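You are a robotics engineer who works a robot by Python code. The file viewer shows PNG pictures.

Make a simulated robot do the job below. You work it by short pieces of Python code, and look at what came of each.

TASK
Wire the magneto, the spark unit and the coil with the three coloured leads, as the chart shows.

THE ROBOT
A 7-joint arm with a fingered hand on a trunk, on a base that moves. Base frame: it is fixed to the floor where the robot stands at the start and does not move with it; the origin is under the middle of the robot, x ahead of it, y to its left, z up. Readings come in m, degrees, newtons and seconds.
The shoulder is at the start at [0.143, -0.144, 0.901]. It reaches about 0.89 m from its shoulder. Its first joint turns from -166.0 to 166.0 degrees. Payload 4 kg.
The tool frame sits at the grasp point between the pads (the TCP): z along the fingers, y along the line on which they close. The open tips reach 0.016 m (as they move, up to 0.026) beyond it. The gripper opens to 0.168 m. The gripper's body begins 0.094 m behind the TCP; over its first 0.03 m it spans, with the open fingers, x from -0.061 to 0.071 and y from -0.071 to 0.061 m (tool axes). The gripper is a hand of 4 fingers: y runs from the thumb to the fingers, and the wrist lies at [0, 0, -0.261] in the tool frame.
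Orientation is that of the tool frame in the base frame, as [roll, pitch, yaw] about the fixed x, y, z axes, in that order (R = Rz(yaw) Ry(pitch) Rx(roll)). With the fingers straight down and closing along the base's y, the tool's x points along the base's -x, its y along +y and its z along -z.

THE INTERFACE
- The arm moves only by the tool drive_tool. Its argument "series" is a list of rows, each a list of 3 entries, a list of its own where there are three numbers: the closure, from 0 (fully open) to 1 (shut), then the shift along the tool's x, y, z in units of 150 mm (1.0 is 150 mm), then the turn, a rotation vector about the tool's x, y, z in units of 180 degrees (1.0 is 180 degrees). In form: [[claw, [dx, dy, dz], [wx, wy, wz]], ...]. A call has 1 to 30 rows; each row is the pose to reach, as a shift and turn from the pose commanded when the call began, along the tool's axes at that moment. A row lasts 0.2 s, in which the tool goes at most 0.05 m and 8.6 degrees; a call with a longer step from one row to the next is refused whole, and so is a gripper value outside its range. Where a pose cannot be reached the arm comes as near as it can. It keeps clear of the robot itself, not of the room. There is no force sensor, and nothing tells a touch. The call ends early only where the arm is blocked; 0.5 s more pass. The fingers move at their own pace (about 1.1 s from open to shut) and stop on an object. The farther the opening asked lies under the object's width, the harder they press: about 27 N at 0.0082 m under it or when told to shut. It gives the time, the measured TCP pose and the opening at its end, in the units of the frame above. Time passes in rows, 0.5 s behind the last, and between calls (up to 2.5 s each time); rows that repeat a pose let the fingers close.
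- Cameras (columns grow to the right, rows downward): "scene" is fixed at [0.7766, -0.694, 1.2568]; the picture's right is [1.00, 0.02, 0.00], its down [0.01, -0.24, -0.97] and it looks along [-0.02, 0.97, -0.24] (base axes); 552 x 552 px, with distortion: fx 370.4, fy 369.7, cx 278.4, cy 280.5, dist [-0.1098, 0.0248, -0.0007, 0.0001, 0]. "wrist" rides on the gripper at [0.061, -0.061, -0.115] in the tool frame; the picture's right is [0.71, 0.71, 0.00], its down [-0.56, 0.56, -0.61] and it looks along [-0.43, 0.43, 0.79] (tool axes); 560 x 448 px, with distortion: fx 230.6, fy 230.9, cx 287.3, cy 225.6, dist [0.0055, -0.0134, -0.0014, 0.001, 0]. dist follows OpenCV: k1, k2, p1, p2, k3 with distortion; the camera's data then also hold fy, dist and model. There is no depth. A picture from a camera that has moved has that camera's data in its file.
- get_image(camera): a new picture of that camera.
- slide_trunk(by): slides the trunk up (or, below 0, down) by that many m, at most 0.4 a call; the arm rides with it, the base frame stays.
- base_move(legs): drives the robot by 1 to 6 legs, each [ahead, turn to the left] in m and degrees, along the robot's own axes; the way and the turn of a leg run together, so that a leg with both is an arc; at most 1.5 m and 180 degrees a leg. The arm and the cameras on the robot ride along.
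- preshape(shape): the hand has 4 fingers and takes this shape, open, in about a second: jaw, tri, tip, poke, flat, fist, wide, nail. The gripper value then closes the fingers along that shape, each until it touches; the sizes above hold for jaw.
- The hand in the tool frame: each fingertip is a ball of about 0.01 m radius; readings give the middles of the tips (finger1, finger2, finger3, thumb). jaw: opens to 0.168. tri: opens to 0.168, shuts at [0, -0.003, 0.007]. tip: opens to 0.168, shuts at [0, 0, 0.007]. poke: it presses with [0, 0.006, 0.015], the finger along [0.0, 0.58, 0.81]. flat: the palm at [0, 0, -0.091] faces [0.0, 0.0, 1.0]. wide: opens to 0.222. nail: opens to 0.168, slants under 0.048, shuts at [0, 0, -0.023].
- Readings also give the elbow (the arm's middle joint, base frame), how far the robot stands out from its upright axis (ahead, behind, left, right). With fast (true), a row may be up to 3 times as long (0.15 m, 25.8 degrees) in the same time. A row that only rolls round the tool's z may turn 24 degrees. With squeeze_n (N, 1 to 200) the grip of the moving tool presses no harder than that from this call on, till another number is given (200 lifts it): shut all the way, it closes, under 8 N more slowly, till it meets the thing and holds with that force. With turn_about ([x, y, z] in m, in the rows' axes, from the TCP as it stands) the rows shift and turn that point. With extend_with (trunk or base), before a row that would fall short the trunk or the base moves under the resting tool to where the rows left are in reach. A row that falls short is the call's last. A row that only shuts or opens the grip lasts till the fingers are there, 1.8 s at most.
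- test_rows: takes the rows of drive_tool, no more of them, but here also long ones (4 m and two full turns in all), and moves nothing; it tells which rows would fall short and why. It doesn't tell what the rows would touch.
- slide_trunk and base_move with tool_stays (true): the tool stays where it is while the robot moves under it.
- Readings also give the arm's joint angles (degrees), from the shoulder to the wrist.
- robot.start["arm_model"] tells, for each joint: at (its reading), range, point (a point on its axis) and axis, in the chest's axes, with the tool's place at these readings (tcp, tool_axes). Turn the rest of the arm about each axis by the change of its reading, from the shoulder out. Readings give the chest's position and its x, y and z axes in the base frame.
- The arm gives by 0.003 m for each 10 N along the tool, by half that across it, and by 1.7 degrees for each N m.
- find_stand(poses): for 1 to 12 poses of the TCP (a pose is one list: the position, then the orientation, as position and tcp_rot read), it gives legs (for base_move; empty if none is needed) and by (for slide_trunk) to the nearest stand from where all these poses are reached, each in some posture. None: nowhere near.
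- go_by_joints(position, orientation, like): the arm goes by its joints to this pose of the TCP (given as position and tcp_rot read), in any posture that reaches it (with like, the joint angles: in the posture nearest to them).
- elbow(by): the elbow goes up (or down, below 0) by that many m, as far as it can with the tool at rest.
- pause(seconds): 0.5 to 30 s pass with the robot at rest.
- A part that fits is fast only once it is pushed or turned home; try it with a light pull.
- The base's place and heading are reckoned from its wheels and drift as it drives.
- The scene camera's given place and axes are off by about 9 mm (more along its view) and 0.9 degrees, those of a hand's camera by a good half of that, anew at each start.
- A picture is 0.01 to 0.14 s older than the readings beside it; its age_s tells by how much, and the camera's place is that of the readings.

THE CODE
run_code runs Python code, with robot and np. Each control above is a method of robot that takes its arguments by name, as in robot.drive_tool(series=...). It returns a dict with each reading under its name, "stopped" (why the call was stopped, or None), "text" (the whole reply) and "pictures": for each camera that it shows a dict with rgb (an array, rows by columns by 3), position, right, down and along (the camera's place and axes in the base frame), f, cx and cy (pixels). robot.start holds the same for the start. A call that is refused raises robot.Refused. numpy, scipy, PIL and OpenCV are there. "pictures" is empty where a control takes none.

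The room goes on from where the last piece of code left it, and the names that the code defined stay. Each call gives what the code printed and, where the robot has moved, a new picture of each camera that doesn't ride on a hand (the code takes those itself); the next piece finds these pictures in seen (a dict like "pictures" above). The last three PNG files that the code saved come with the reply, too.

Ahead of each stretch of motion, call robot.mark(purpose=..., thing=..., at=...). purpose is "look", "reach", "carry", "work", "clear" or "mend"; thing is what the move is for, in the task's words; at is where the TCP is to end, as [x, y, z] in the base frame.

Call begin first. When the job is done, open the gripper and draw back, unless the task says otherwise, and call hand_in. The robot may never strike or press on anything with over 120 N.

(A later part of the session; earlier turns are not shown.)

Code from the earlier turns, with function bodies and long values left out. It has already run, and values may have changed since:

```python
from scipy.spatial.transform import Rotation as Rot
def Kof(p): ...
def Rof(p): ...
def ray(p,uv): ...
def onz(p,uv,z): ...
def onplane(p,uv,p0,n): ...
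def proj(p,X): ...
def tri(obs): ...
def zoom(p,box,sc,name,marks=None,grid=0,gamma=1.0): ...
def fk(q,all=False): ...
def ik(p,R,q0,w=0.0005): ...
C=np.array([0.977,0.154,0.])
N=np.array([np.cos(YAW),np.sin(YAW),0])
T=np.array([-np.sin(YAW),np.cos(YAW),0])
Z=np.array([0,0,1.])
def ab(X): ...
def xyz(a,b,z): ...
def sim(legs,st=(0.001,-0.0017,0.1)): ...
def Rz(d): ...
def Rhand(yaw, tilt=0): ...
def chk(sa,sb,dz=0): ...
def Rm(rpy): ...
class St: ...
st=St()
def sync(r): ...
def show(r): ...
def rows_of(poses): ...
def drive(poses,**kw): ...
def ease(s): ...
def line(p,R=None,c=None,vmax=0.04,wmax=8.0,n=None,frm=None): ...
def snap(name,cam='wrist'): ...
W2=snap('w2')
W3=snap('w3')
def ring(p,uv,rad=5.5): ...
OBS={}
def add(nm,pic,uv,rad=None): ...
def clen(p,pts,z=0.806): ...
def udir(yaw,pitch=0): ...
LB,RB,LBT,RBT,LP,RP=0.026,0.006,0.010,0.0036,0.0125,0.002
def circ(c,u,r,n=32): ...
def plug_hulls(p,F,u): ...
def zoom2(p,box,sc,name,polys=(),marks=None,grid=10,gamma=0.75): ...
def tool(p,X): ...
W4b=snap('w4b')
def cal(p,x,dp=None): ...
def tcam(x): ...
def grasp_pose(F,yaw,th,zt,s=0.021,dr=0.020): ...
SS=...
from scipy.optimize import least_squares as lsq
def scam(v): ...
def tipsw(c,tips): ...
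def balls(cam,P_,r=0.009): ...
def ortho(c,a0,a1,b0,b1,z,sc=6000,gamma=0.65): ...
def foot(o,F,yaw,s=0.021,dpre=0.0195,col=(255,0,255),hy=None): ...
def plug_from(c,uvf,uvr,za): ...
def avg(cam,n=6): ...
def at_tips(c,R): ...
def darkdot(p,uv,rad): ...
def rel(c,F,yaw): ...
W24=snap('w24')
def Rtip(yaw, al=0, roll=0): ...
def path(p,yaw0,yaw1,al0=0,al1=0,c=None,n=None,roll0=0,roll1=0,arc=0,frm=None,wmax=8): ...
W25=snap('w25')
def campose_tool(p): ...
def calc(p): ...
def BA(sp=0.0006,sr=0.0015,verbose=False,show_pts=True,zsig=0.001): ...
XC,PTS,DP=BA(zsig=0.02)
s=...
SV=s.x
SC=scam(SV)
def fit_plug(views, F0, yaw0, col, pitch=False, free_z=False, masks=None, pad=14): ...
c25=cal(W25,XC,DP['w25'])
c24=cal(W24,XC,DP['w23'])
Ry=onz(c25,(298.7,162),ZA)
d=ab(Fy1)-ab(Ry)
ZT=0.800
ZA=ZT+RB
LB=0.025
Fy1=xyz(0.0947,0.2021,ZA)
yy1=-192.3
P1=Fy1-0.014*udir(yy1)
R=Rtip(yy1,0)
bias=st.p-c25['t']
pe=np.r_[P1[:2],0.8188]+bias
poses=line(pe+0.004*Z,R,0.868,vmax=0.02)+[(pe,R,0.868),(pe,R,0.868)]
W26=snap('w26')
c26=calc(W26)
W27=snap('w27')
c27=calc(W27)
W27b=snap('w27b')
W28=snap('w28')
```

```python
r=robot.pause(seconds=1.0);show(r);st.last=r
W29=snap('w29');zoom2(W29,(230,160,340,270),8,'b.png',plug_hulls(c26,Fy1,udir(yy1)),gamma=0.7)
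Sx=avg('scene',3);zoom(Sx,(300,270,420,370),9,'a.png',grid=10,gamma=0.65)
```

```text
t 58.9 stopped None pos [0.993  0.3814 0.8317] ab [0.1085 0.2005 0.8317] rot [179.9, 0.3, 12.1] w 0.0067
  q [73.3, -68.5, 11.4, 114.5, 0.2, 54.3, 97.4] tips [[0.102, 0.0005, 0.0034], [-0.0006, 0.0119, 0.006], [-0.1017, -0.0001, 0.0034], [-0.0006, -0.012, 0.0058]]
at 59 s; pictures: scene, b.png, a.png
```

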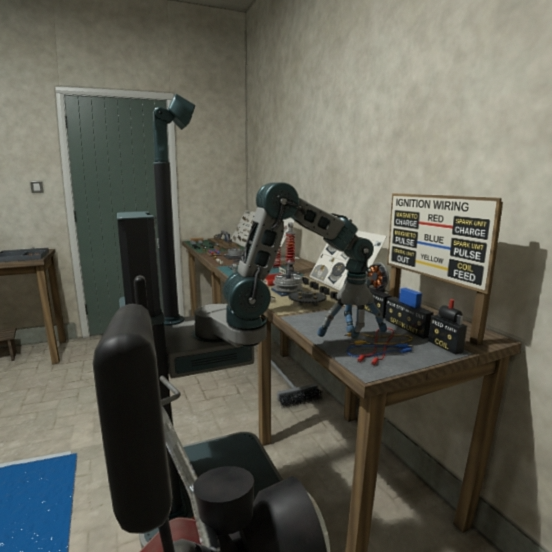

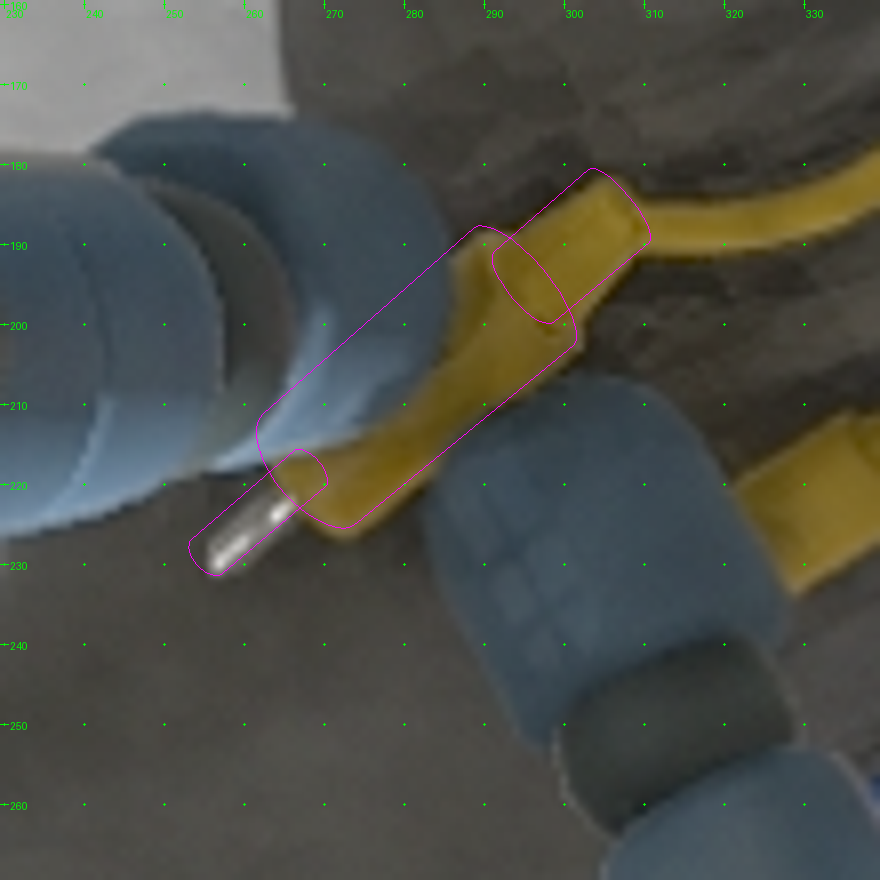

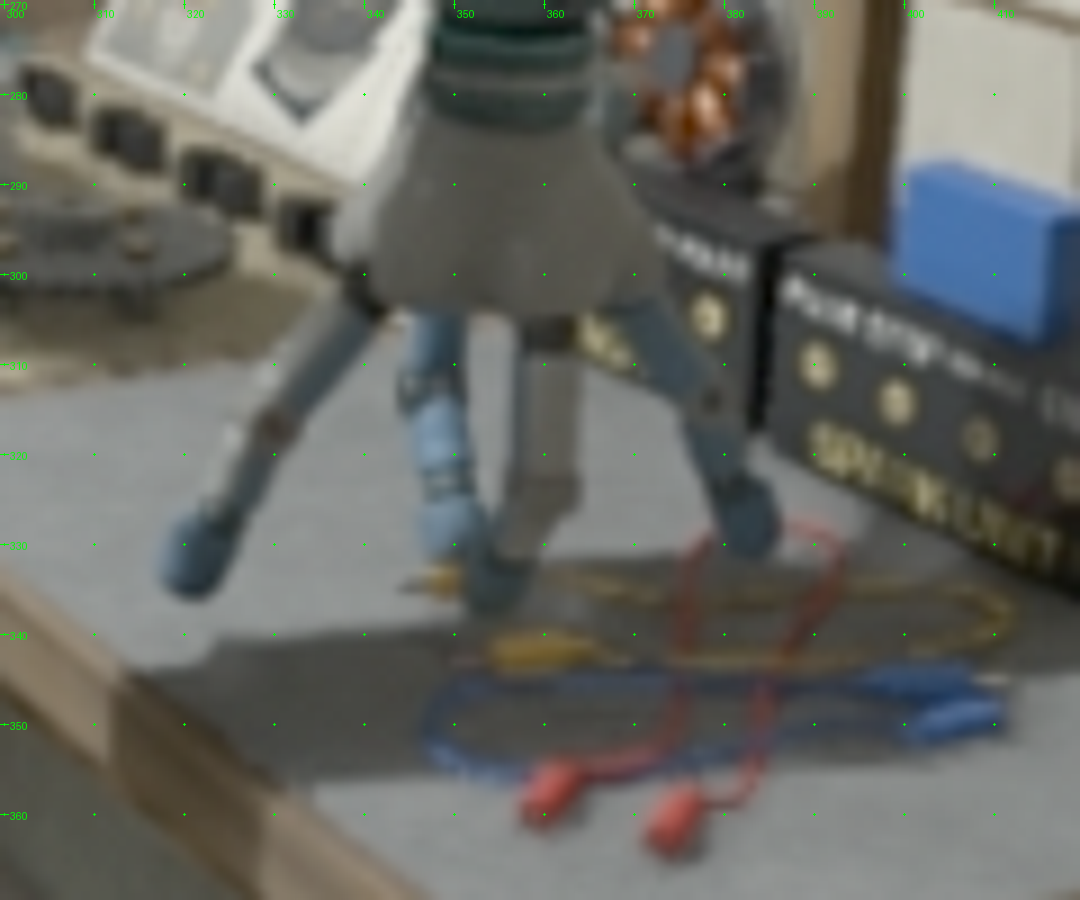

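```python
AF=0.320
def onA(c,uv,a): return ab(onplane(c,uv,xyz(a,0,0),N))
def onB(c,uv,b): return ab(onplane(c,uv,xyz(0,b,0),T))
c2=cal(W2,XC,DP['w2']);c3=cal(W3,XC,DP['w3']);c4=cal(W4b,XC,DP['w4b'])
x=onA(SC,(456.8,326.5),AF);print('coil front top right',x,'back',onB(SC,(465.8,325),x[1]),onB(SC,(462.5,351),x[1]))
x=onA(SC,(425.5,313.5),AF);print('spark front top right',x,'back',onB(SC,(432.5,312.2),x[1]))
print('magneto w2 front top',onA(c2,(255,284.3),AF),onA(c2,(321.5,284.3),AF),'back',ab(onz(c2,(256,294),0.881)),ab(onz(c2,(320,294),0.881)))
print('spark left',onA(c2,(250.5,284.3),AF))
x=ab(onz(SC,(415.3,307),0.881));print('blue base right',x,ab(onz(c3,(308.5,322.5),0.881)),'top',onB(SC,(416,293.5),x[1]),onB(SC,(421,292.5),x[1]),'left',onA(SC,(399.5,288.8),x[0]),ab(onz(c2,(223.5,288.5),0.881)))
X,res=tri([(SC,(374.3,275.8)),(c2,(288,311.5))]);hub=ab(X);print('hub',hub,res,'stator ring',onA(c2,(263.5,314),hub[0]+0.015),onA(c2,(312.5,314),hub[0]+0.015),'back',onB(SC,(388.5,279),hub[1]-0.05),'top',onA(SC,(377,262.5),hub[0]+0.015))
print('coil cyl',onA(SC,(441,305.5),0.34),onA(SC,(458,309),0.34),'nipple',onA(SC,(451,298.5),0.34))
pr=ab(onz(SC,(477,343.5),ZT));print('post',pr,ab(onz(SC,(469.5,340.5),ZT)),ab(onz(SC,(482,343),ZT)))
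print('chart',onA(SC,(485,293),pr[0]-0.01),onA(SC,(387,263),pr[0]-0.01),'left post',onA(SC,(391,280),pr[0]),onA(SC,(395,280),pr[0]))
print('table back',ab(onz(SC,(520,342),ZT)),'corner',ab(onz(SC,(364,384),ZT)),'board',ab(onz(SC,(355,297),ZT)),ab(onz(c2,(347.5,313),ZT)))
zoom(W2,(160,250,400,380),5,'a.png',grid=10,gamma=0.7)
zoom(W3,(200,280,400,380),6,'b.png',grid=10,gamma=0.7)
```

```text
coil front top right [ 0.32   -0.0117  0.8838] back [ 0.3581 -0.0117  0.8823] [ 0.361  -0.0117  0.7995]
spark front top right [0.32   0.111  0.8842] back [0.3501 0.111  0.8843]
magneto w2 front top [0.32   0.3171 0.8811] [0.32   0.4645 0.8814] back [0.356  0.3162 0.881 ] [0.3564 0.4644 0.881 ]
spark left [0.32   0.3071 0.8811]
blue base right [0.3451 0.182  0.881 ] [0.3371 0.165  0.881 ] top [0.342 0.182 0.928] [0.3639 0.182  0.929 ] left [0.3451 0.265  0.9227] [0.3352 0.2446 0.881 ]
hub [0.3301 0.3898 0.9422] [array([-0.1,  0.2]), array([-0.1,  0.5])] stator ring [0.3451 0.3388 0.9377] [0.3451 0.4413 0.9379] back [0.3569 0.3398 0.9396] top [0.3451 0.3974 0.9912]
coil cyl [0.34   0.0718 0.9195] [0.34   0.0086 0.9275] nipple [0.34   0.0381 0.9511]
post [0.4484 0.0066 0.8   ] [0.4466 0.0337 0.8   ] [0.4665 0.0022 0.8   ]
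chart [ 0.4384 -0.001   0.967 ] [0.4384 0.4508 0.9724] left post [0.4484 0.4306 0.9062] [0.4484 0.4074 0.9115]
table back [ 0.5876 -0.0476  0.8   ] corner [-0.0216 -0.0444  0.8   ] board [0.3888 0.5839 0.8   ] [0.5726 0.5796 0.8   ]
at 59 s; pictures: a.png, b.png
```

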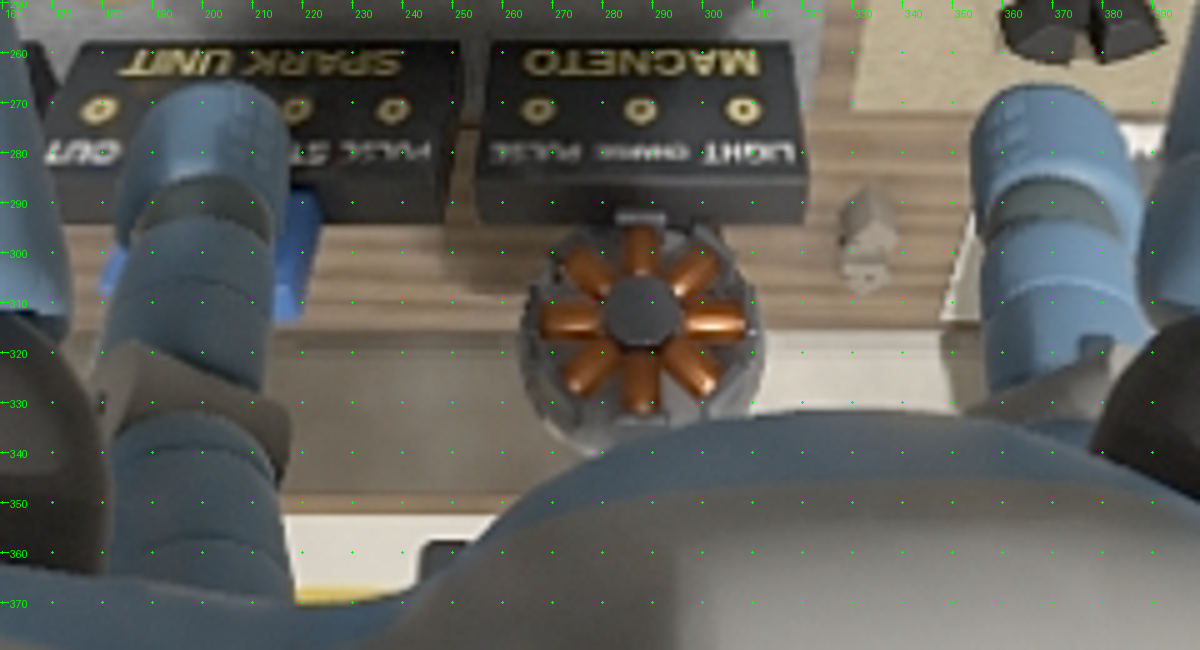

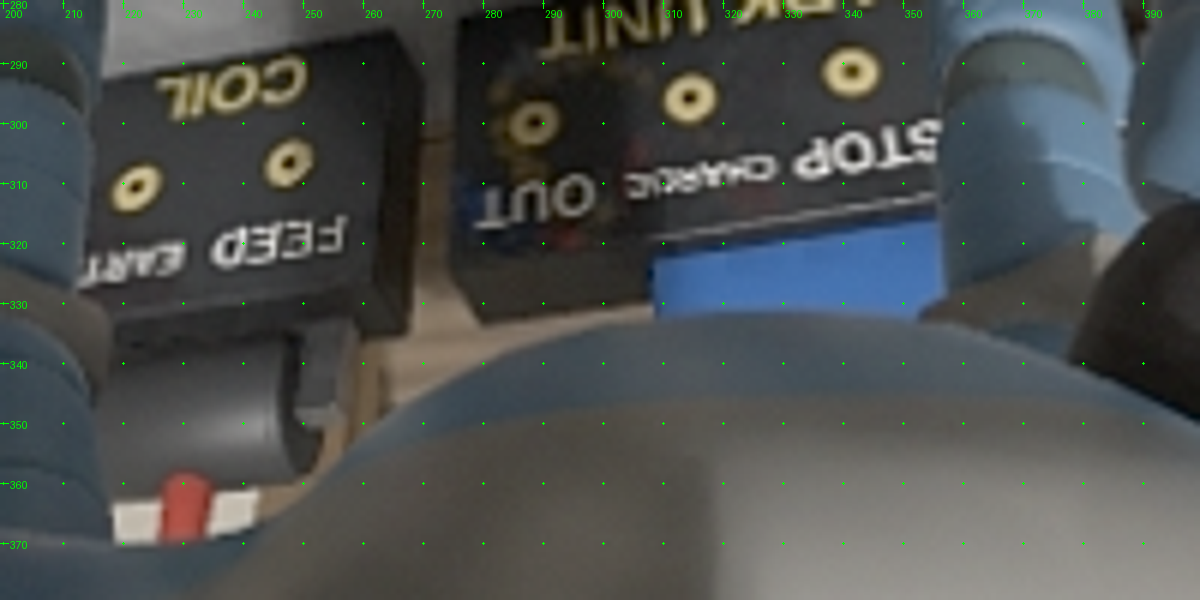

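```python
def sbox(P,lo,hi):
    q=np.maximum(np.array(lo)-P,P-np.array(hi));return np.linalg.norm(np.maximum(q,0),axis=1)+np.minimum(q.max(1),0)
def scyl(P,ax,c,r,lo,hi):
    o=[i for i in range(3) if i!=ax];q=np.c_[np.linalg.norm(P[:,o]-np.array(c),axis=1)-r,np.maximum(lo-P[:,ax],P[:,ax]-hi)]
    return np.linalg.norm(np.maximum(q,0),axis=1)+np.minimum(q.max(1),0)
OB={'coil':lambda P:sbox(P,(.32,-.013,.8),(.357,.085,.883)),'spark':lambda P:sbox(P,(.32,.105,.8),(.357,.307,.883)),'mag':lambda P:sbox(P,(.32,.317,.8),(.357,.4645,.883)),
'box':lambda P:sbox(P,(.331,.165,.88),(.354,.246,.932)),'cyl':lambda P:scyl(P,1,(.339,.905),.019,.008,.064),'brk':lambda P:sbox(P,(.33,-.005,.88),(.348,.076,.915)),'nip':lambda P:scyl(P,2,(.339,.036),.005,.9,.952),
'stator':lambda P:scyl(P,0,(.39,.94),.052,.329,.357),'chart':lambda P:sbox(P,(.436,-.005,.965),(.46,.455,1.3)),'postR':lambda P:sbox(P,(.447,.003,.8),(.467,.035,1)),'postL':lambda P:sbox(P,(.447,.405,.8),(.467,.435,1)),
'table':lambda P:P[:,2]-0.8}
def seg(a,b,r,nm,n=9): return [(np.array(a)+(np.array(b)-np.array(a))*t,r,nm) for t in np.linspace(0,1,n)]
def handpts(idle=(0.102,0.0034),rp=0.012,thumb_out=0):
    L=[];kn=(0.080,-0.043) if idle[0]<0.11 else (0.089,-0.051)
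    for sg in (-1,1):
        L+=seg((0,sg*.045,-.095),(0,sg*(.038+rp*.85),-.037),.012,'pinch')+seg((0,sg*(.038+rp*.85),-.037),(0,sg*rp,.006),.011,'pinch')
        nm='idleF' if sg<0 else 'idleR'
        L+=seg((sg*.045,0,-.095),(sg*kn[0],0,kn[1]),.0115,nm)+seg((sg*kn[0],0,kn[1]),(sg*idle[0],0,idle[1]),.011,nm)
        L+=seg((sg*.045,0,-.107),(sg*.03,0,-.125),.017,'palm',3)+seg((0,sg*.045,-.107),(0,sg*.03,-.125),.017,'palm',3)
    for t in np.arange(8)*np.pi/4: L+=seg((.03*np.cos(t),.03*np.sin(t),-.106),(.02*np.cos(t),.02*np.sin(t),-.14),.016,'palm',3)
    L+=seg((0,0,-.14),(0,0,-.22),.033,'wrist')+[(np.array([0,0,-.261]),.055,'wrist'),(np.array([.066,-.066,-.12]),.018,'cam')]
    return np.array([l[0] for l in L]),np.array([l[1] for l in L]),[l[2] for l in L]
Mab=np.array([N,T,Z])
def clear(p,R,hp,skip=()):
    P=(p+hp[0]@R.T-C)@Mab.T;best=(9,'','')
    for k,f in OB.items():
        if k in skip: continue
        d=f(P)-hp[1];i=d.argmin()
        if d[i]<best[0]: best=(round(d[i]*1000,1)/1000,k,hp[2][i])
    return best
def ins_pose(S,back,roll,al=0,s=0.014,h=0.0075):
    R=Rtip(0,al,roll);R0=Rtip(0,0,roll)
    pinch=S-(back+s)*N-h*R0[:,2]
    return pinch-0.006*R[:,2],R
print(Rtip(0,0,30)[:,2]@T)
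for k in ('s4','c1','s1','s3','m3','m2'):
    print(k)
    for roll in range(-60,61,10):
        o=[min((clear(*ins_pose(PTS[k],bk,roll,s=0.016),hp) for bk in (0.0,0.008,0.016)),key=lambda x:x[0]) if False else [clear(*ins_pose(PTS[k],bk,roll,s=0.016),hp) for bk in (0.0,0.016)] for hp in (handpts(),)][0]
        print('  ',roll,o)
```

```text
0.4999999999999999
s4
   -60 [(np.float64(-0.0299), 'stator', 'wrist'), (np.float64(-0.0222), 'box', 'idleF')]
   -50 [(np.float64(-0.0221), 'box', 'palm'), (np.float64(-0.0222), 'box', 'idleF')]
   -40 [(np.float64(-0.0156), 'box', 'idleF'), (np.float64(-0.0222), 'box', 'idleF')]
   -30 [(np.float64(-0.0104), 'box', 'idleF'), (np.float64(-0.019399999999999997), 'box', 'idleF')]
   -20 [(np.float64(-0.007), 'box', 'idleF'), (np.float64(-0.0127), 'box', 'idleF')]
   -10 [(np.float64(0.0033), 'box', 'idleF'), (np.float64(0.0022), 'box', 'idleF')]
   0 [(np.float64(0.0050999999999999995), 'spark', 'pinch'), (np.float64(0.0067), 'spark', 'idleF')]
   10 [(np.float64(0.0044), 'coil', 'pinch'), (np.float64(0.0065), 'spark', 'idleF')]
   20 [(np.float64(0.0040999999999999995), 'coil', 'pinch'), (np.float64(0.0056), 'spark', 'idleF')]
   30 [(np.float64(0.0005), 'cyl', 'palm'), (np.float64(0.0038), 'spark', 'idleF')]
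   40 [(np.float64(-0.0126), 'cyl', 'palm'), (np.float64(-0.0089), 'brk', 'idleF')]
   50 [(np.float64(-0.0212), 'cyl', 'palm'), (np.float64(-0.0192), 'cyl', 'idleF')]
   60 [(np.float64(-0.030899999999999997), 'cyl', 'palm'), (np.float64(-0.0299), 'cyl', 'palm')]
c1
   -60 [(np.float64(-0.0242), 'box', 'palm'), (np.float64(-0.016399999999999998), 'box', 'palm')]
   -50 [(np.float64(-0.0152), 'box', 'palm'), (np.float64(-0.009), 'box', 'palm')]
   -40 [(np.float64(-0.0043), 'box', 'palm'), (np.float64(0.0013), 'spark', 'idleF')]
   -30 [(np.float64(0.0040999999999999995), 'spark', 'pinch'), (np.float64(0.0038), 'coil', 'idleF')]
   -20 [(np.float64(0.0040999999999999995), 'spark', 'pinch'), (np.float64(0.0007), 'brk', 'idleF')]
   -10 [(np.float64(0.0040999999999999995), 'cyl', 'pinch'), (np.float64(-0.0033), 'brk', 'idleF')]
   0 [(np.float64(-0.0007), 'nip', 'palm'), (np.float64(-0.0083), 'cyl', 'idleF')]
   10 [(np.float64(-0.0054), 'nip', 'palm'), (np.float64(-0.0099), 'nip', 'idleF')]
   20 [(np.float64(-0.0025), 'nip', 'palm'), (np.float64(-0.0111), 'cyl', 'idleF')]
   30 [(np.float64(-0.0019), 'cyl', 'idleF'), (np.float64(-0.0145), 'cyl', 'idleF')]
   40 [(np.float64(-0.004), 'cyl', 'idleF'), (np.float64(-0.0146), 'cyl', 'idleF')]
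   50 [(np.float64(0.0011), 'brk', 'idleF'), (np.float64(-0.0091), 'brk', 'idleF')]
   60 [(np.float64(-0.0025), 'coil', 'idleF'), (np.float64(-0.011699999999999999), 'coil', 'idleF')]
s1
   -60 [(np.float64(-0.0298), 'stator', 'palm'), (np.float64(-0.0213), 'stator', 'palm')]
   -50 [(np.float64(-0.0298), 'stator', 'palm'), (np.float64(-0.0213), 'stator', 'palm')]
   -40 [(np.float64(-0.0298), 'stator', 'palm'), (np.float64(-0.0213), 'stator', 'palm')]
   -30 [(np.float64(-0.016300000000000002), 'stator', 'palm'), (np.float64(-0.013300000000000001), 'stator', 'palm')]
   -20 [(np.float64(-0.0108), 'stator', 'palm'), (np.float64(0.0039), 'stator', 'palm')]
   -10 [(np.float64(0.004), 'mag', 'pinch'), (np.float64(0.006900000000000001), 'spark', 'idleF')]
   0 [(np.float64(0.0047), 'spark', 'pinch'), (np.float64(0.0070999999999999995), 'spark', 'idleF')]
   10 [(np.float64(0.0027), 'box', 'idleF'), (np.float64(0.0013), 'box', 'idleF')]
   20 [(np.float64(-0.0067), 'box', 'idleF'), (np.float64(-0.013699999999999999), 'box', 'idleF')]
   30 [(np.float64(-0.0103), 'box', 'idleF'), (np.float64(-0.019100000000000002), 'box', 'idleF')]
   40 [(np.float64(-0.0155), 'box', 'idleF'), (np.float64(-0.022600000000000002), 'box', 'idleF')]
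   50 [(np.float64(-0.0217), 'box', 'palm'), (np.float64(-0.022600000000000002), 'box', 'idleF')]
   60 [(np.float64(-0.0217), 'box', 'palm'), (np.float64(-0.022600000000000002), 'box', 'idleF')]
s3
   -60 [(np.float64(-0.030100000000000002), 'stator', 'wrist'), (np.float64(-0.0141), 'stator', 'wrist')]
   -50 [(np.float64(-0.0166), 'stator', 'wrist'), (np.float64(-0.012199999999999999), 'box', 'idleF')]
   -40 [(np.float64(-0.0099), 'box', 'idleF'), (np.float64(-0.0182), 'box', 'idleF')]
   -30 [(np.float64(-0.0103), 'box', 'idleF'), (np.float64(-0.0193), 'box', 'idleF')]
   -20 [(np.float64(-0.006900000000000001), 'box', 'idleF'), (np.float64(-0.015099999999999999), 'box', 'idleF')]
   -10 [(np.float64(-0.0036), 'box', 'idleF'), (np.float64(-0.0149), 'box', 'idleF')]
   0 [(np.float64(-0.0031), 'box', 'idleF'), (np.float64(-0.0149), 'box', 'idleF')]
   10 [(np.float64(-0.0036), 'box', 'idleF'), (np.float64(-0.014199999999999999), 'box', 'idleF')]
   20 [(np.float64(0.0039), 'spark', 'pinch'), (np.float64(-0.0029), 'box', 'idleF')]
   30 [(np.float64(0.0039), 'spark', 'pinch'), (np.float64(0.004), 'spark', 'idleF')]
   40 [(np.float64(-0.0002), 'brk', 'palm'), (np.float64(0.0006), 'spark', 'idleF')]
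   50 [(np.float64(-0.012199999999999999), 'cyl', 'palm'), (np.float64(-0.0046), 'spark', 'idleF')]
   60 [(np.float64(-0.0224), 'brk', 'palm'), (np.float64(-0.015300000000000001), 'brk', 'palm')]
m3
   -60 [(np.float64(-0.0128), 'mag', 'palm'), (np.float64(-0.011699999999999999), 'mag', 'idleF')]
   -50 [(np.float64(-0.0215), 'stator', 'palm'), (np.float64(-0.0215), 'stator', 'idleF')]
   -40 [(np.float64(-0.0299), 'stator', 'palm'), (np.float64(-0.0246), 'stator', 'idleF')]
   -30 [(np.float64(-0.0299), 'stator', 'palm'), (np.float64(-0.0246), 'stator', 'idleF')]
   -20 [(np.float64(-0.0299), 'stator', 'palm'), (np.float64(-0.0246), 'stator', 'idleF')]
   -10 [(np.float64(-0.0277), 'stator', 'palm'), (np.float64(-0.0246), 'stator', 'idleF')]
   0 [(np.float64(-0.0147), 'stator', 'idleF'), (np.float64(-0.015300000000000001), 'stator', 'idleF')]
   10 [(np.float64(-0.0116), 'stator', 'palm'), (np.float64(0.0006), 'stator', 'idleF')]
   20 [(np.float64(0.0036), 'spark', 'pinch'), (np.float64(0.006), 'mag', 'idleF')]
   30 [(np.float64(0.0033), 'box', 'palm'), (np.float64(0.0043), 'mag', 'idleF')]
   40 [(np.float64(-0.01), 'box', 'palm'), (np.float64(0.0008), 'spark', 'idleF')]
   50 [(np.float64(-0.020399999999999998), 'box', 'palm'), (np.float64(-0.0135), 'box', 'palm')]
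   60 [(np.float64(-0.027899999999999998), 'box', 'palm'), (np.float64(-0.019399999999999997), 'box', 'palm')]
m2
   -60 [(np.float64(-0.0026), 'mag', 'idleF'), (np.float64(-0.011699999999999999), 'mag', 'idleF')]
   -50 [(np.float64(0.0034), 'mag', 'pinch'), (np.float64(-0.0044), 'mag', 'idleF')]
   -40 [(np.float64(-0.0060999999999999995), 'stator', 'palm'), (np.float64(-0.0023), 'stator', 'idleF')]
   -30 [(np.float64(-0.0128), 'stator', 'palm'), (np.float64(-0.0159), 'stator', 'idleF')]
   -20 [(np.float64(-0.024), 'stator', 'palm'), (np.float64(-0.0248), 'stator', 'idleF')]
   -10 [(np.float64(-0.0296), 'stator', 'palm'), (np.float64(-0.0248), 'stator', 'idleF')]
   0 [(np.float64(-0.030100000000000002), 'stator', 'palm'), (np.float64(-0.0248), 'stator', 'idleF')]
   10 [(np.float64(-0.0296), 'stator', 'palm'), (np.float64(-0.0248), 'stator', 'idleF')]
   20 [(np.float64(-0.024), 'stator', 'palm'), (np.float64(-0.0248), 'stator', 'idleF')]
   30 [(np.float64(-0.0128), 'stator', 'palm'), (np.float64(-0.0159), 'stator', 'idleF')]
   40 [(np.float64(-0.0060999999999999995), 'stator', 'palm'), (np.float64(-0.0022), 'stator', 'idleF')]
   50 [(np.float64(-0.0008), 'spark', 'palm'), (np.float64(-0.0044), 'mag', 'idleF')]
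   60 [(np.float64(-0.0128), 'spark', 'palm'), (np.float64(-0.011699999999999999), 'mag', 'idleF')]
at 59 s; pictures: none, as the robot has not moved
```

```python
TC=tcam(XC)
for nm,uv in dict(tip=(255.8,230.3),front=(267.8,220.5),rear=(296.7,195.3),end=(307.5,185.3)).items():
    print(nm,onplane(TC,uv,[0,0,0.0],np.array([0,1.,0])),onplane(TC,uv,[0,0,0.0135],np.array([0,0,1.])))
from scipy.interpolate import CubicSpline, PchipInterpolator
def spline(keys,n,c=None):
    # keys: rows of (t,a,b,z,yaw,al,roll[,c]) ; smooth, eased in time
    K=np.array(keys,float);f=PchipInterpolator(K[:,0],K[:,1:]);out=[]
    for i in range(1,n+1):
        v=f(K[0,0]+(K[-1,0]-K[0,0])*ease2(i/n));out.append((xyz(*v[:3]),Rtip(*v[3:6]),(v[6] if len(v)>6 else (st.c if c is None else c))))
    return out
def ease2(s):
    k=0.18
    if s<k: return s*s/(2*k*(1-k))
    if s>1-k: return 1-(1-s)**2/(2*k*(1-k))
    return (s-k/2)/(1-k)
def steps(poses):
    P=[st.p]+[p[0] for p in poses];Rr=[st.R]+[p[1] for p in poses]
    print('max step',np.linalg.norm(np.diff(P,axis=0),axis=1).max().round(4),max(np.degrees(Rot.from_matrix(Rr[i+1]@Rr[i].T).magnitude()) for i in range(len(poses))).round(1))
def check(poses,hp,skip=()):
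    P=[(st.p,st.R)]+[p[:2] for p in poses];best=(9,)
    for i in range(len(poses)):
        rv=Rot.from_matrix(P[i+1][1]@P[i][1].T).as_rotvec()
        for t in (0.25,.5,.75,1):
            c_=clear(P[i][0]+t*(P[i+1][0]-P[i][0]),Rot.from_rotvec(rv*t).as_matrix()@P[i][1],hp,skip)
            if c_[0]<best[0]: best=c_+(i,)
    print('clearance',best)
A0=ab(st.p)
poses=spline([(0,*A0,yy1,0,0),(0.12,A0[0]+0.003,0.2,0.865,-178,0,0),(0.45,0.14,0.185,0.895,-100,0,0),(0.8,0.19,0.145,0.91,-15,0,0),(0.88,0.225,0.137,0.91,-2,0,2),(1,0.286,0.136,0.91,0,0,5)],30)
steps(poses);check(poses,handpts(),skip=('table',))
rows=rows_of(poses)
def fixrows(rows):
    for i in range(1,len(rows)):
        a=np.array(rows[i-1][2]);b=np.array(rows[i][2]);nb=np.linalg.norm(b)
        if nb>0.5:
            alt=b*(nb-2)/nb
            if np.linalg.norm(alt-a)<np.linalg.norm(b-a): rows[i][2]=alt.tolist()
    return rows
print(robot.test_rows(series=fixrows(rows))['text'])
```

```text
tip [-0.0285  0.      0.0129] [-0.0289  0.0003  0.0135]
front [-0.0159  0.      0.0124] [-0.0166  0.0005  0.0135]
rear [0.0109 0.     0.0132] [0.0108 0.0001 0.0135]
end [0.0201 0.     0.0141] [ 0.0203 -0.0003  0.0135]
max step 0.0201 10.7
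clearance (np.float64(0.0126), 'spark', 'idleF', 23)
every row is in reach
fingertips at the last pose, as now bent (base frame): [[1.087, 0.354, 0.907], [1.175, 0.407, 0.905], [1.273, 0.438, 0.907], [1.185, 0.385, 0.903]]
at 59 s; pictures: scene
```

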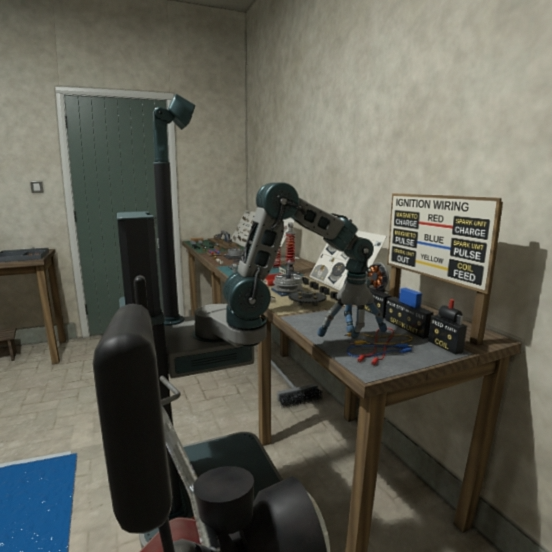

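```python
robot.mark(purpose='carry',thing='yellow lead, first plug to spark unit OUT',at=xyz(0.305,0.136,0.858).tolist())
r=drive(poses)
W30=snap('w30');c30=calc(W30);print(c30['t']-st.p)
zoom2(c30,(0,0,560,448),2.2,'a.png',marks=proj(c30,[PTS[k] for k in ('s1','s2','s3','s4','c1')]),grid=40)
Sx=avg('scene',3);zoom(Sx,(340,240,490,370),7,'b.png',grid=10,gamma=0.65)
```

```text
Traceback (most recent call last):
  File "code61", line 3, in <module>
    r=drive(poses)
  File "code8", line 19, in drive
    r=robot.drive_tool(series=rows,**kw)
Refused: row 8 steps farther than a row can; nothing moved
at 59 s; pictures: scene
```

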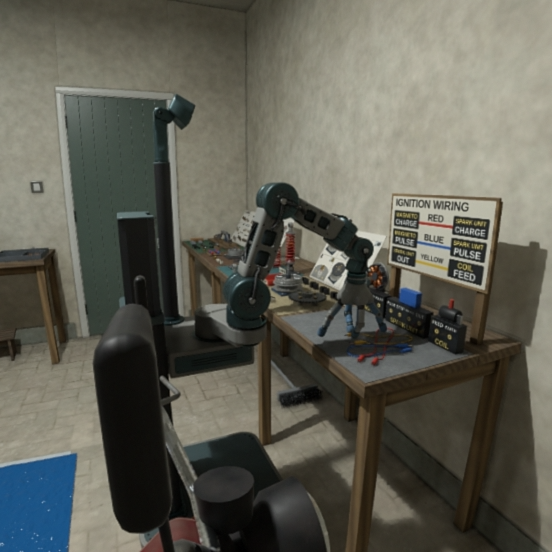

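```python
def spline(keys,c=None,vmax=0.04,wmax=8.4,ramp=2.0,Rf=None):
    Rf=Rf or Rtip
    K=np.array(keys,float);f=PchipInterpolator(K[:,0],K[:,1:]);ts=np.linspace(K[0,0],K[-1,0],600);V=f(ts)
    Rs=[Rf(*v[3:6]) for v in V];rv=Rot.from_matrix(np.array(Rs));dr=np.degrees((rv[1:]*rv[:-1].inv()).magnitude());dp=np.linalg.norm(np.diff(V[:,:3],axis=0),axis=1)
    m=np.r_[0,np.cumsum(((dr/wmax)**4+(dp/vmax)**4)**.25+1e-9)];L=m[-1]
    n=int(np.ceil(L+ramp));k=min(ramp/n,0.5);out=[]
    for i in range(1,n+1):
        s=i/n;e=s*s/(2*k*(1-k)) if s<k else 1-(1-s)**2/(2*k*(1-k)) if s>1-k else (s-k/2)/(1-k)
        v=f(np.interp(e*L,m,ts));out.append((xyz(*v[:3]),Rf(*v[3:6]),(v[6] if len(v)>6 else (st.c if c is None else c))))
    return out
poses=spline([(0,*A0,yy1,0,0),(0.12,A0[0]+0.003,0.2,0.865,-178,0,0),(0.45,0.14,0.185,0.895,-100,0,0),(0.8,0.19,0.145,0.91,-15,0,0),(0.88,0.225,0.137,0.91,-2,0,2),(1,0.286,0.136,0.91,0,0,5)])
print(len(poses));steps(poses);check(poses,handpts(),skip=('table',))
robot.mark(purpose='carry',thing='yellow lead, first plug to spark unit OUT',at=xyz(0.305,0.136,0.858).tolist())
r=drive(poses)
W30=snap('w30');c30=calc(W30);print(c30['t']-st.p)
zoom2(c30,(0,0,560,448),2.2,'a.png',marks=proj(c30,[PTS[k] for k in ('s1','s2','s3','s4','c1')]),grid=40)
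Sx=avg('scene',3);zoom(Sx,(340,240,490,370),7,'b.png',grid=10,gamma=0.65)
```

```text
27
max step 0.0356 8.2
clearance (np.float64(0.0126), 'spark', 'idleF', 24)
t 64.8 stopped None pos [1.1769 0.3949 0.9082] ab [0.2816 0.1368 0.9082] rot [175.2, 0.0, -155.6] w 0.0
  q [36.9, -8.7, 37.1, 60.2, -40.5, 83.4, -78.0] tips [[0.1119, 0.0003, -0.0031], [-0.0001, 0.0076, 0.0071], [-0.1017, -0.0001, 0.0034], [-0.0004, -0.0084, 0.0076]]
  err mm [-4.4 -1.1 -1.8] deg [-0.18 -0.08  0.  ]
[-0.0045 -0.0007 -0.0013]
at 65 s; pictures: scene, a.png, b.png
```

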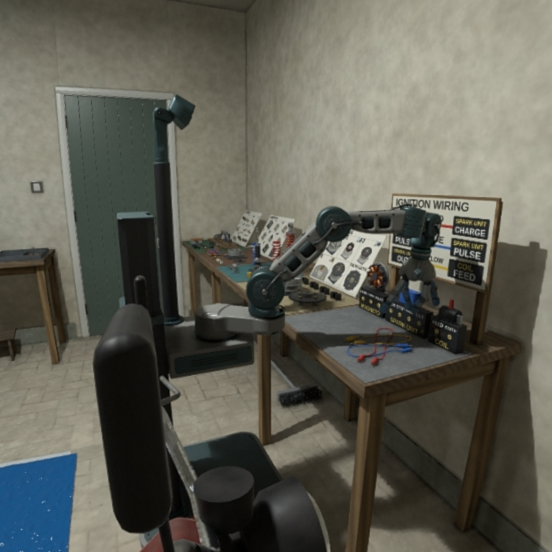

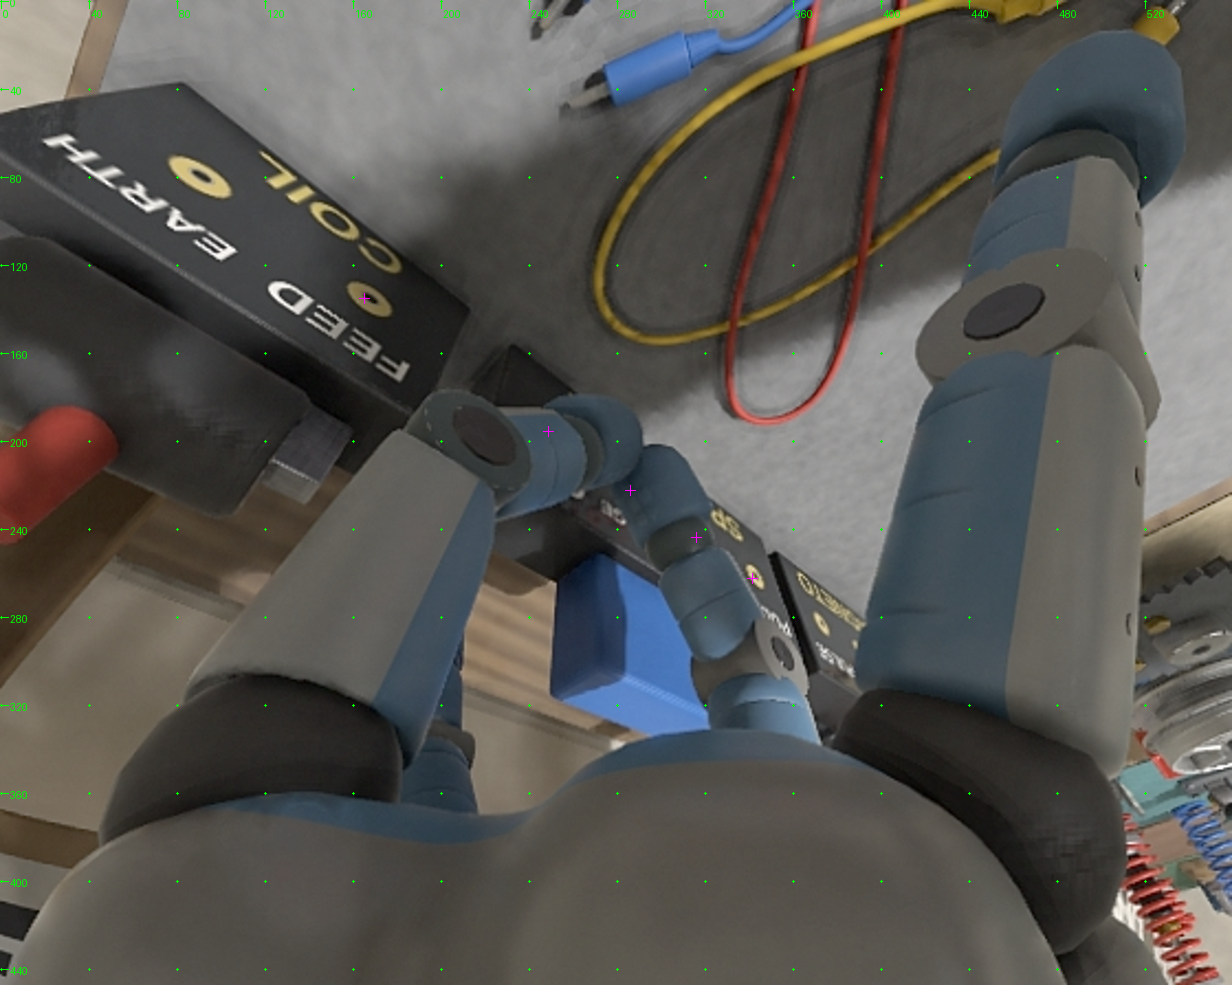

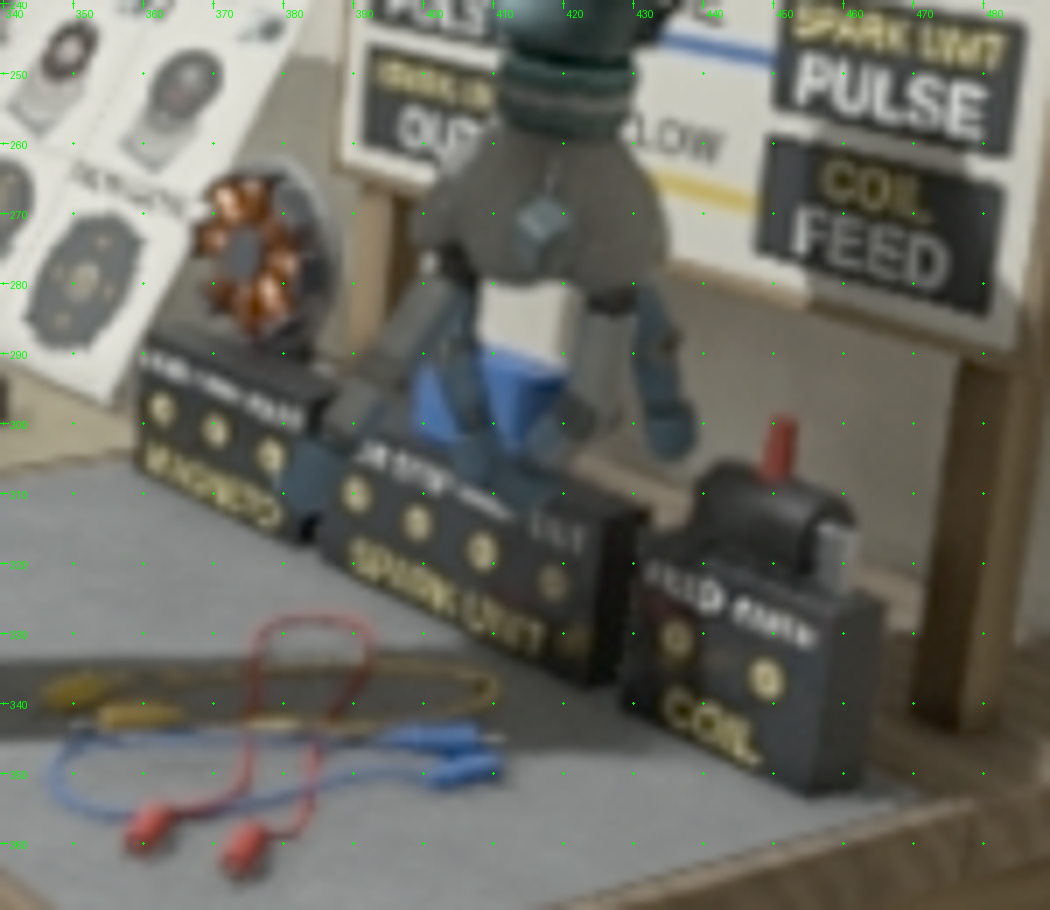

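```python
print(ab(onz(SC,(349.3,338.3),ZA)),ab(onz(c30,(524,10),ZA)))
A0=ab(st.p)
robot.mark(purpose='mend',thing='yellow lead, first plug',at=xyz(0.105,0.195,0.82).tolist())
poses=spline([(0,*A0,0,0,5,1.0),(0.12,0.225,0.137,0.912,-3,0,2,0.86),(0.22,0.19,0.145,0.91,-18,0,0,0.85),(0.6,0.14,0.18,0.89,-100,0,0,0.85),(1,0.108,0.195,0.86,-172,0,0,0.85)])
poses=[(p,R,0.85) for p,R,c in poses]
print(len(poses));steps(poses);check(poses,handpts((0.124,-0.012)),skip=('table',));check(poses,handpts(),skip=('table',))
r=drive(poses)
W31=snap('w31');c31=calc(W31);print(c31['t']-st.p)
zoom(c31,(0,0,560,448),2.2,'a.png',grid=40)
zoom(c31,(240,130,360,240),8,'b.png',grid=10,gamma=0.8)
```

```text
[0.0977 0.1972 0.806 ] [0.0871 0.1927 0.806 ]
24
max step 0.0349 8.3
clearance (np.float64(0.0222), 'box', 'idleF', 1)
clearance (np.float64(0.014), 'spark', 'idleF', 1)
t 70.1 stopped None pos [0.9937 0.3764 0.8609] ab [0.1071 0.1956 0.8609] rot [-179.9, 0.2, 32.1] w 0.0244
  q [80.6, -76.1, 12.2, 107.1, 0.1, 60.8, 77.7] tips [[0.1238, 0.0005, -0.0131], [-0.0005, 0.0217, 0.0072], [-0.124, 0.0001, -0.0115], [0.0004, -0.0227, 0.0075]]
  err mm [-1.1  0.2  0.9] deg [-0.02  0.22 -0.3 ]
[-0.0014 -0.0001  0.0009]
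at 70 s; pictures: scene, a.png, b.png
```

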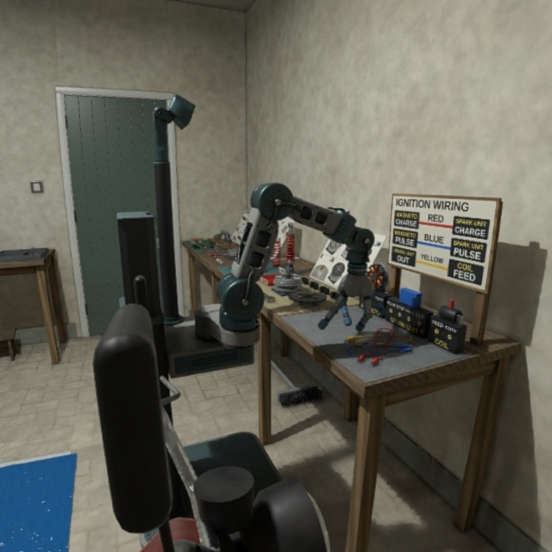

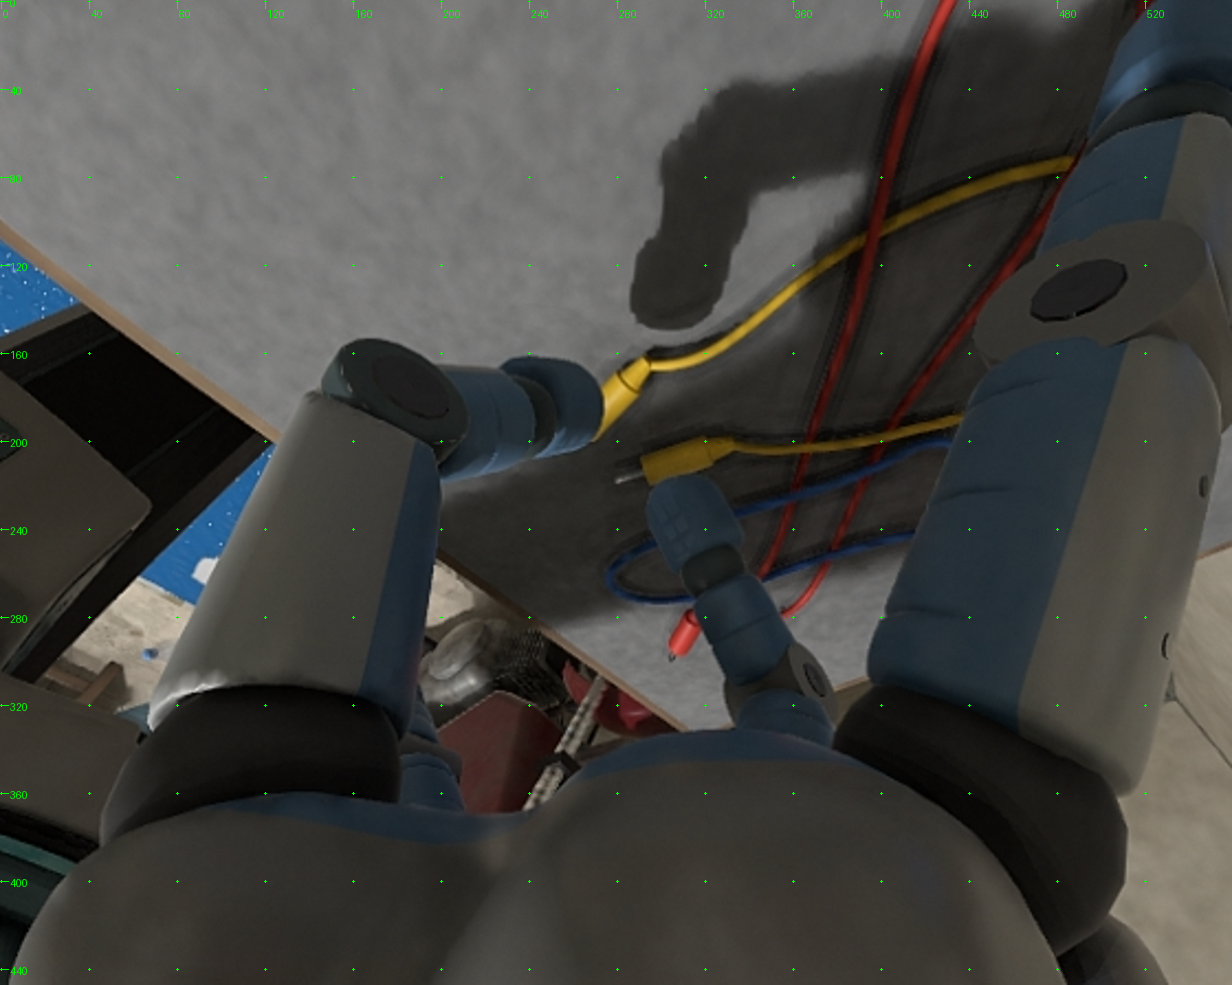

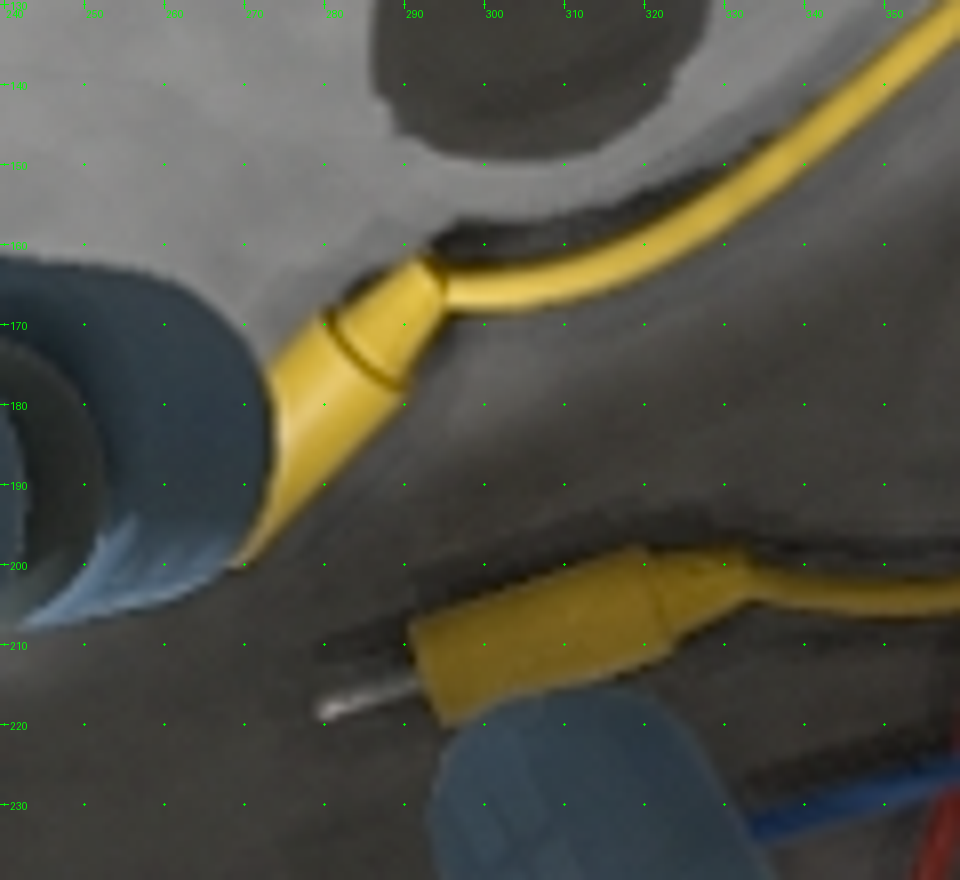

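```python
def plug_ax(c,uvf,uvr,za=None,anchor='r'):
    za=ZA if za is None else za
    f=onz(c,uvf,za);r_=onz(c,uvr,za);d=ab(f)-ab(r_);y=np.degrees(np.arctan2(d[1],d[0]))
    F=r_+LB*udir(y) if anchor=='r' else f
    print('F',ab(F),'yaw',round(y,1),'len',round(np.linalg.norm(d)*1000,1));return F,y
Fy1,yy1=plug_ax(c31,(264.8,195.2),(285.5,172.3))
Fy2,yy2=plug_ax(c31,(293.5,213.7),(322,204))
zoom2(c31,(245,150,345,230),10,'a.png',plug_hulls(c31,Fy1,udir(yy1))+plug_hulls(c31,Fy2,udir(yy2)),gamma=0.8)
def foot2(o,F,yaw,s=0.015,r=0.0205,col=(255,0,255),hy=None):
    im,d,px,sc=o;u=udir(yaw);hu=udir(yaw if hy is None else hy);v=np.cross(Z,hu);c=F-s*u
    for q in (c+r*v,c-r*v,c+0.124*hu,c-0.124*hu):
        A=ab(q);x,y=px(A[0],A[1]);d.ellipse([x-.0105*sc,y-.0105*sc,x+.0105*sc,y+.0105*sc],outline=col)
    vv=np.cross(Z,u);q=[px(*ab(F-a*u+b*vv)[:2]) for a,b in ((0,RB),(LB,RB),(LB,-RB),(0,-RB),(0,RB))];d.line(q,fill=col)
o=ortho(c31,0.04,0.22,0.09,0.26,ZA,sc=5500);foot2(o,Fy1,yy1);foot2(o,Fy2,yy2,col=(0,255,255));o[0].save('b.png')
```

```text
F [0.0847 0.1926 0.806 ] yaw -167.7 len 26.8
F [0.0919 0.1623 0.806 ] yaw 165.2 len 26.2
at 70 s; pictures: a.png, b.png
```

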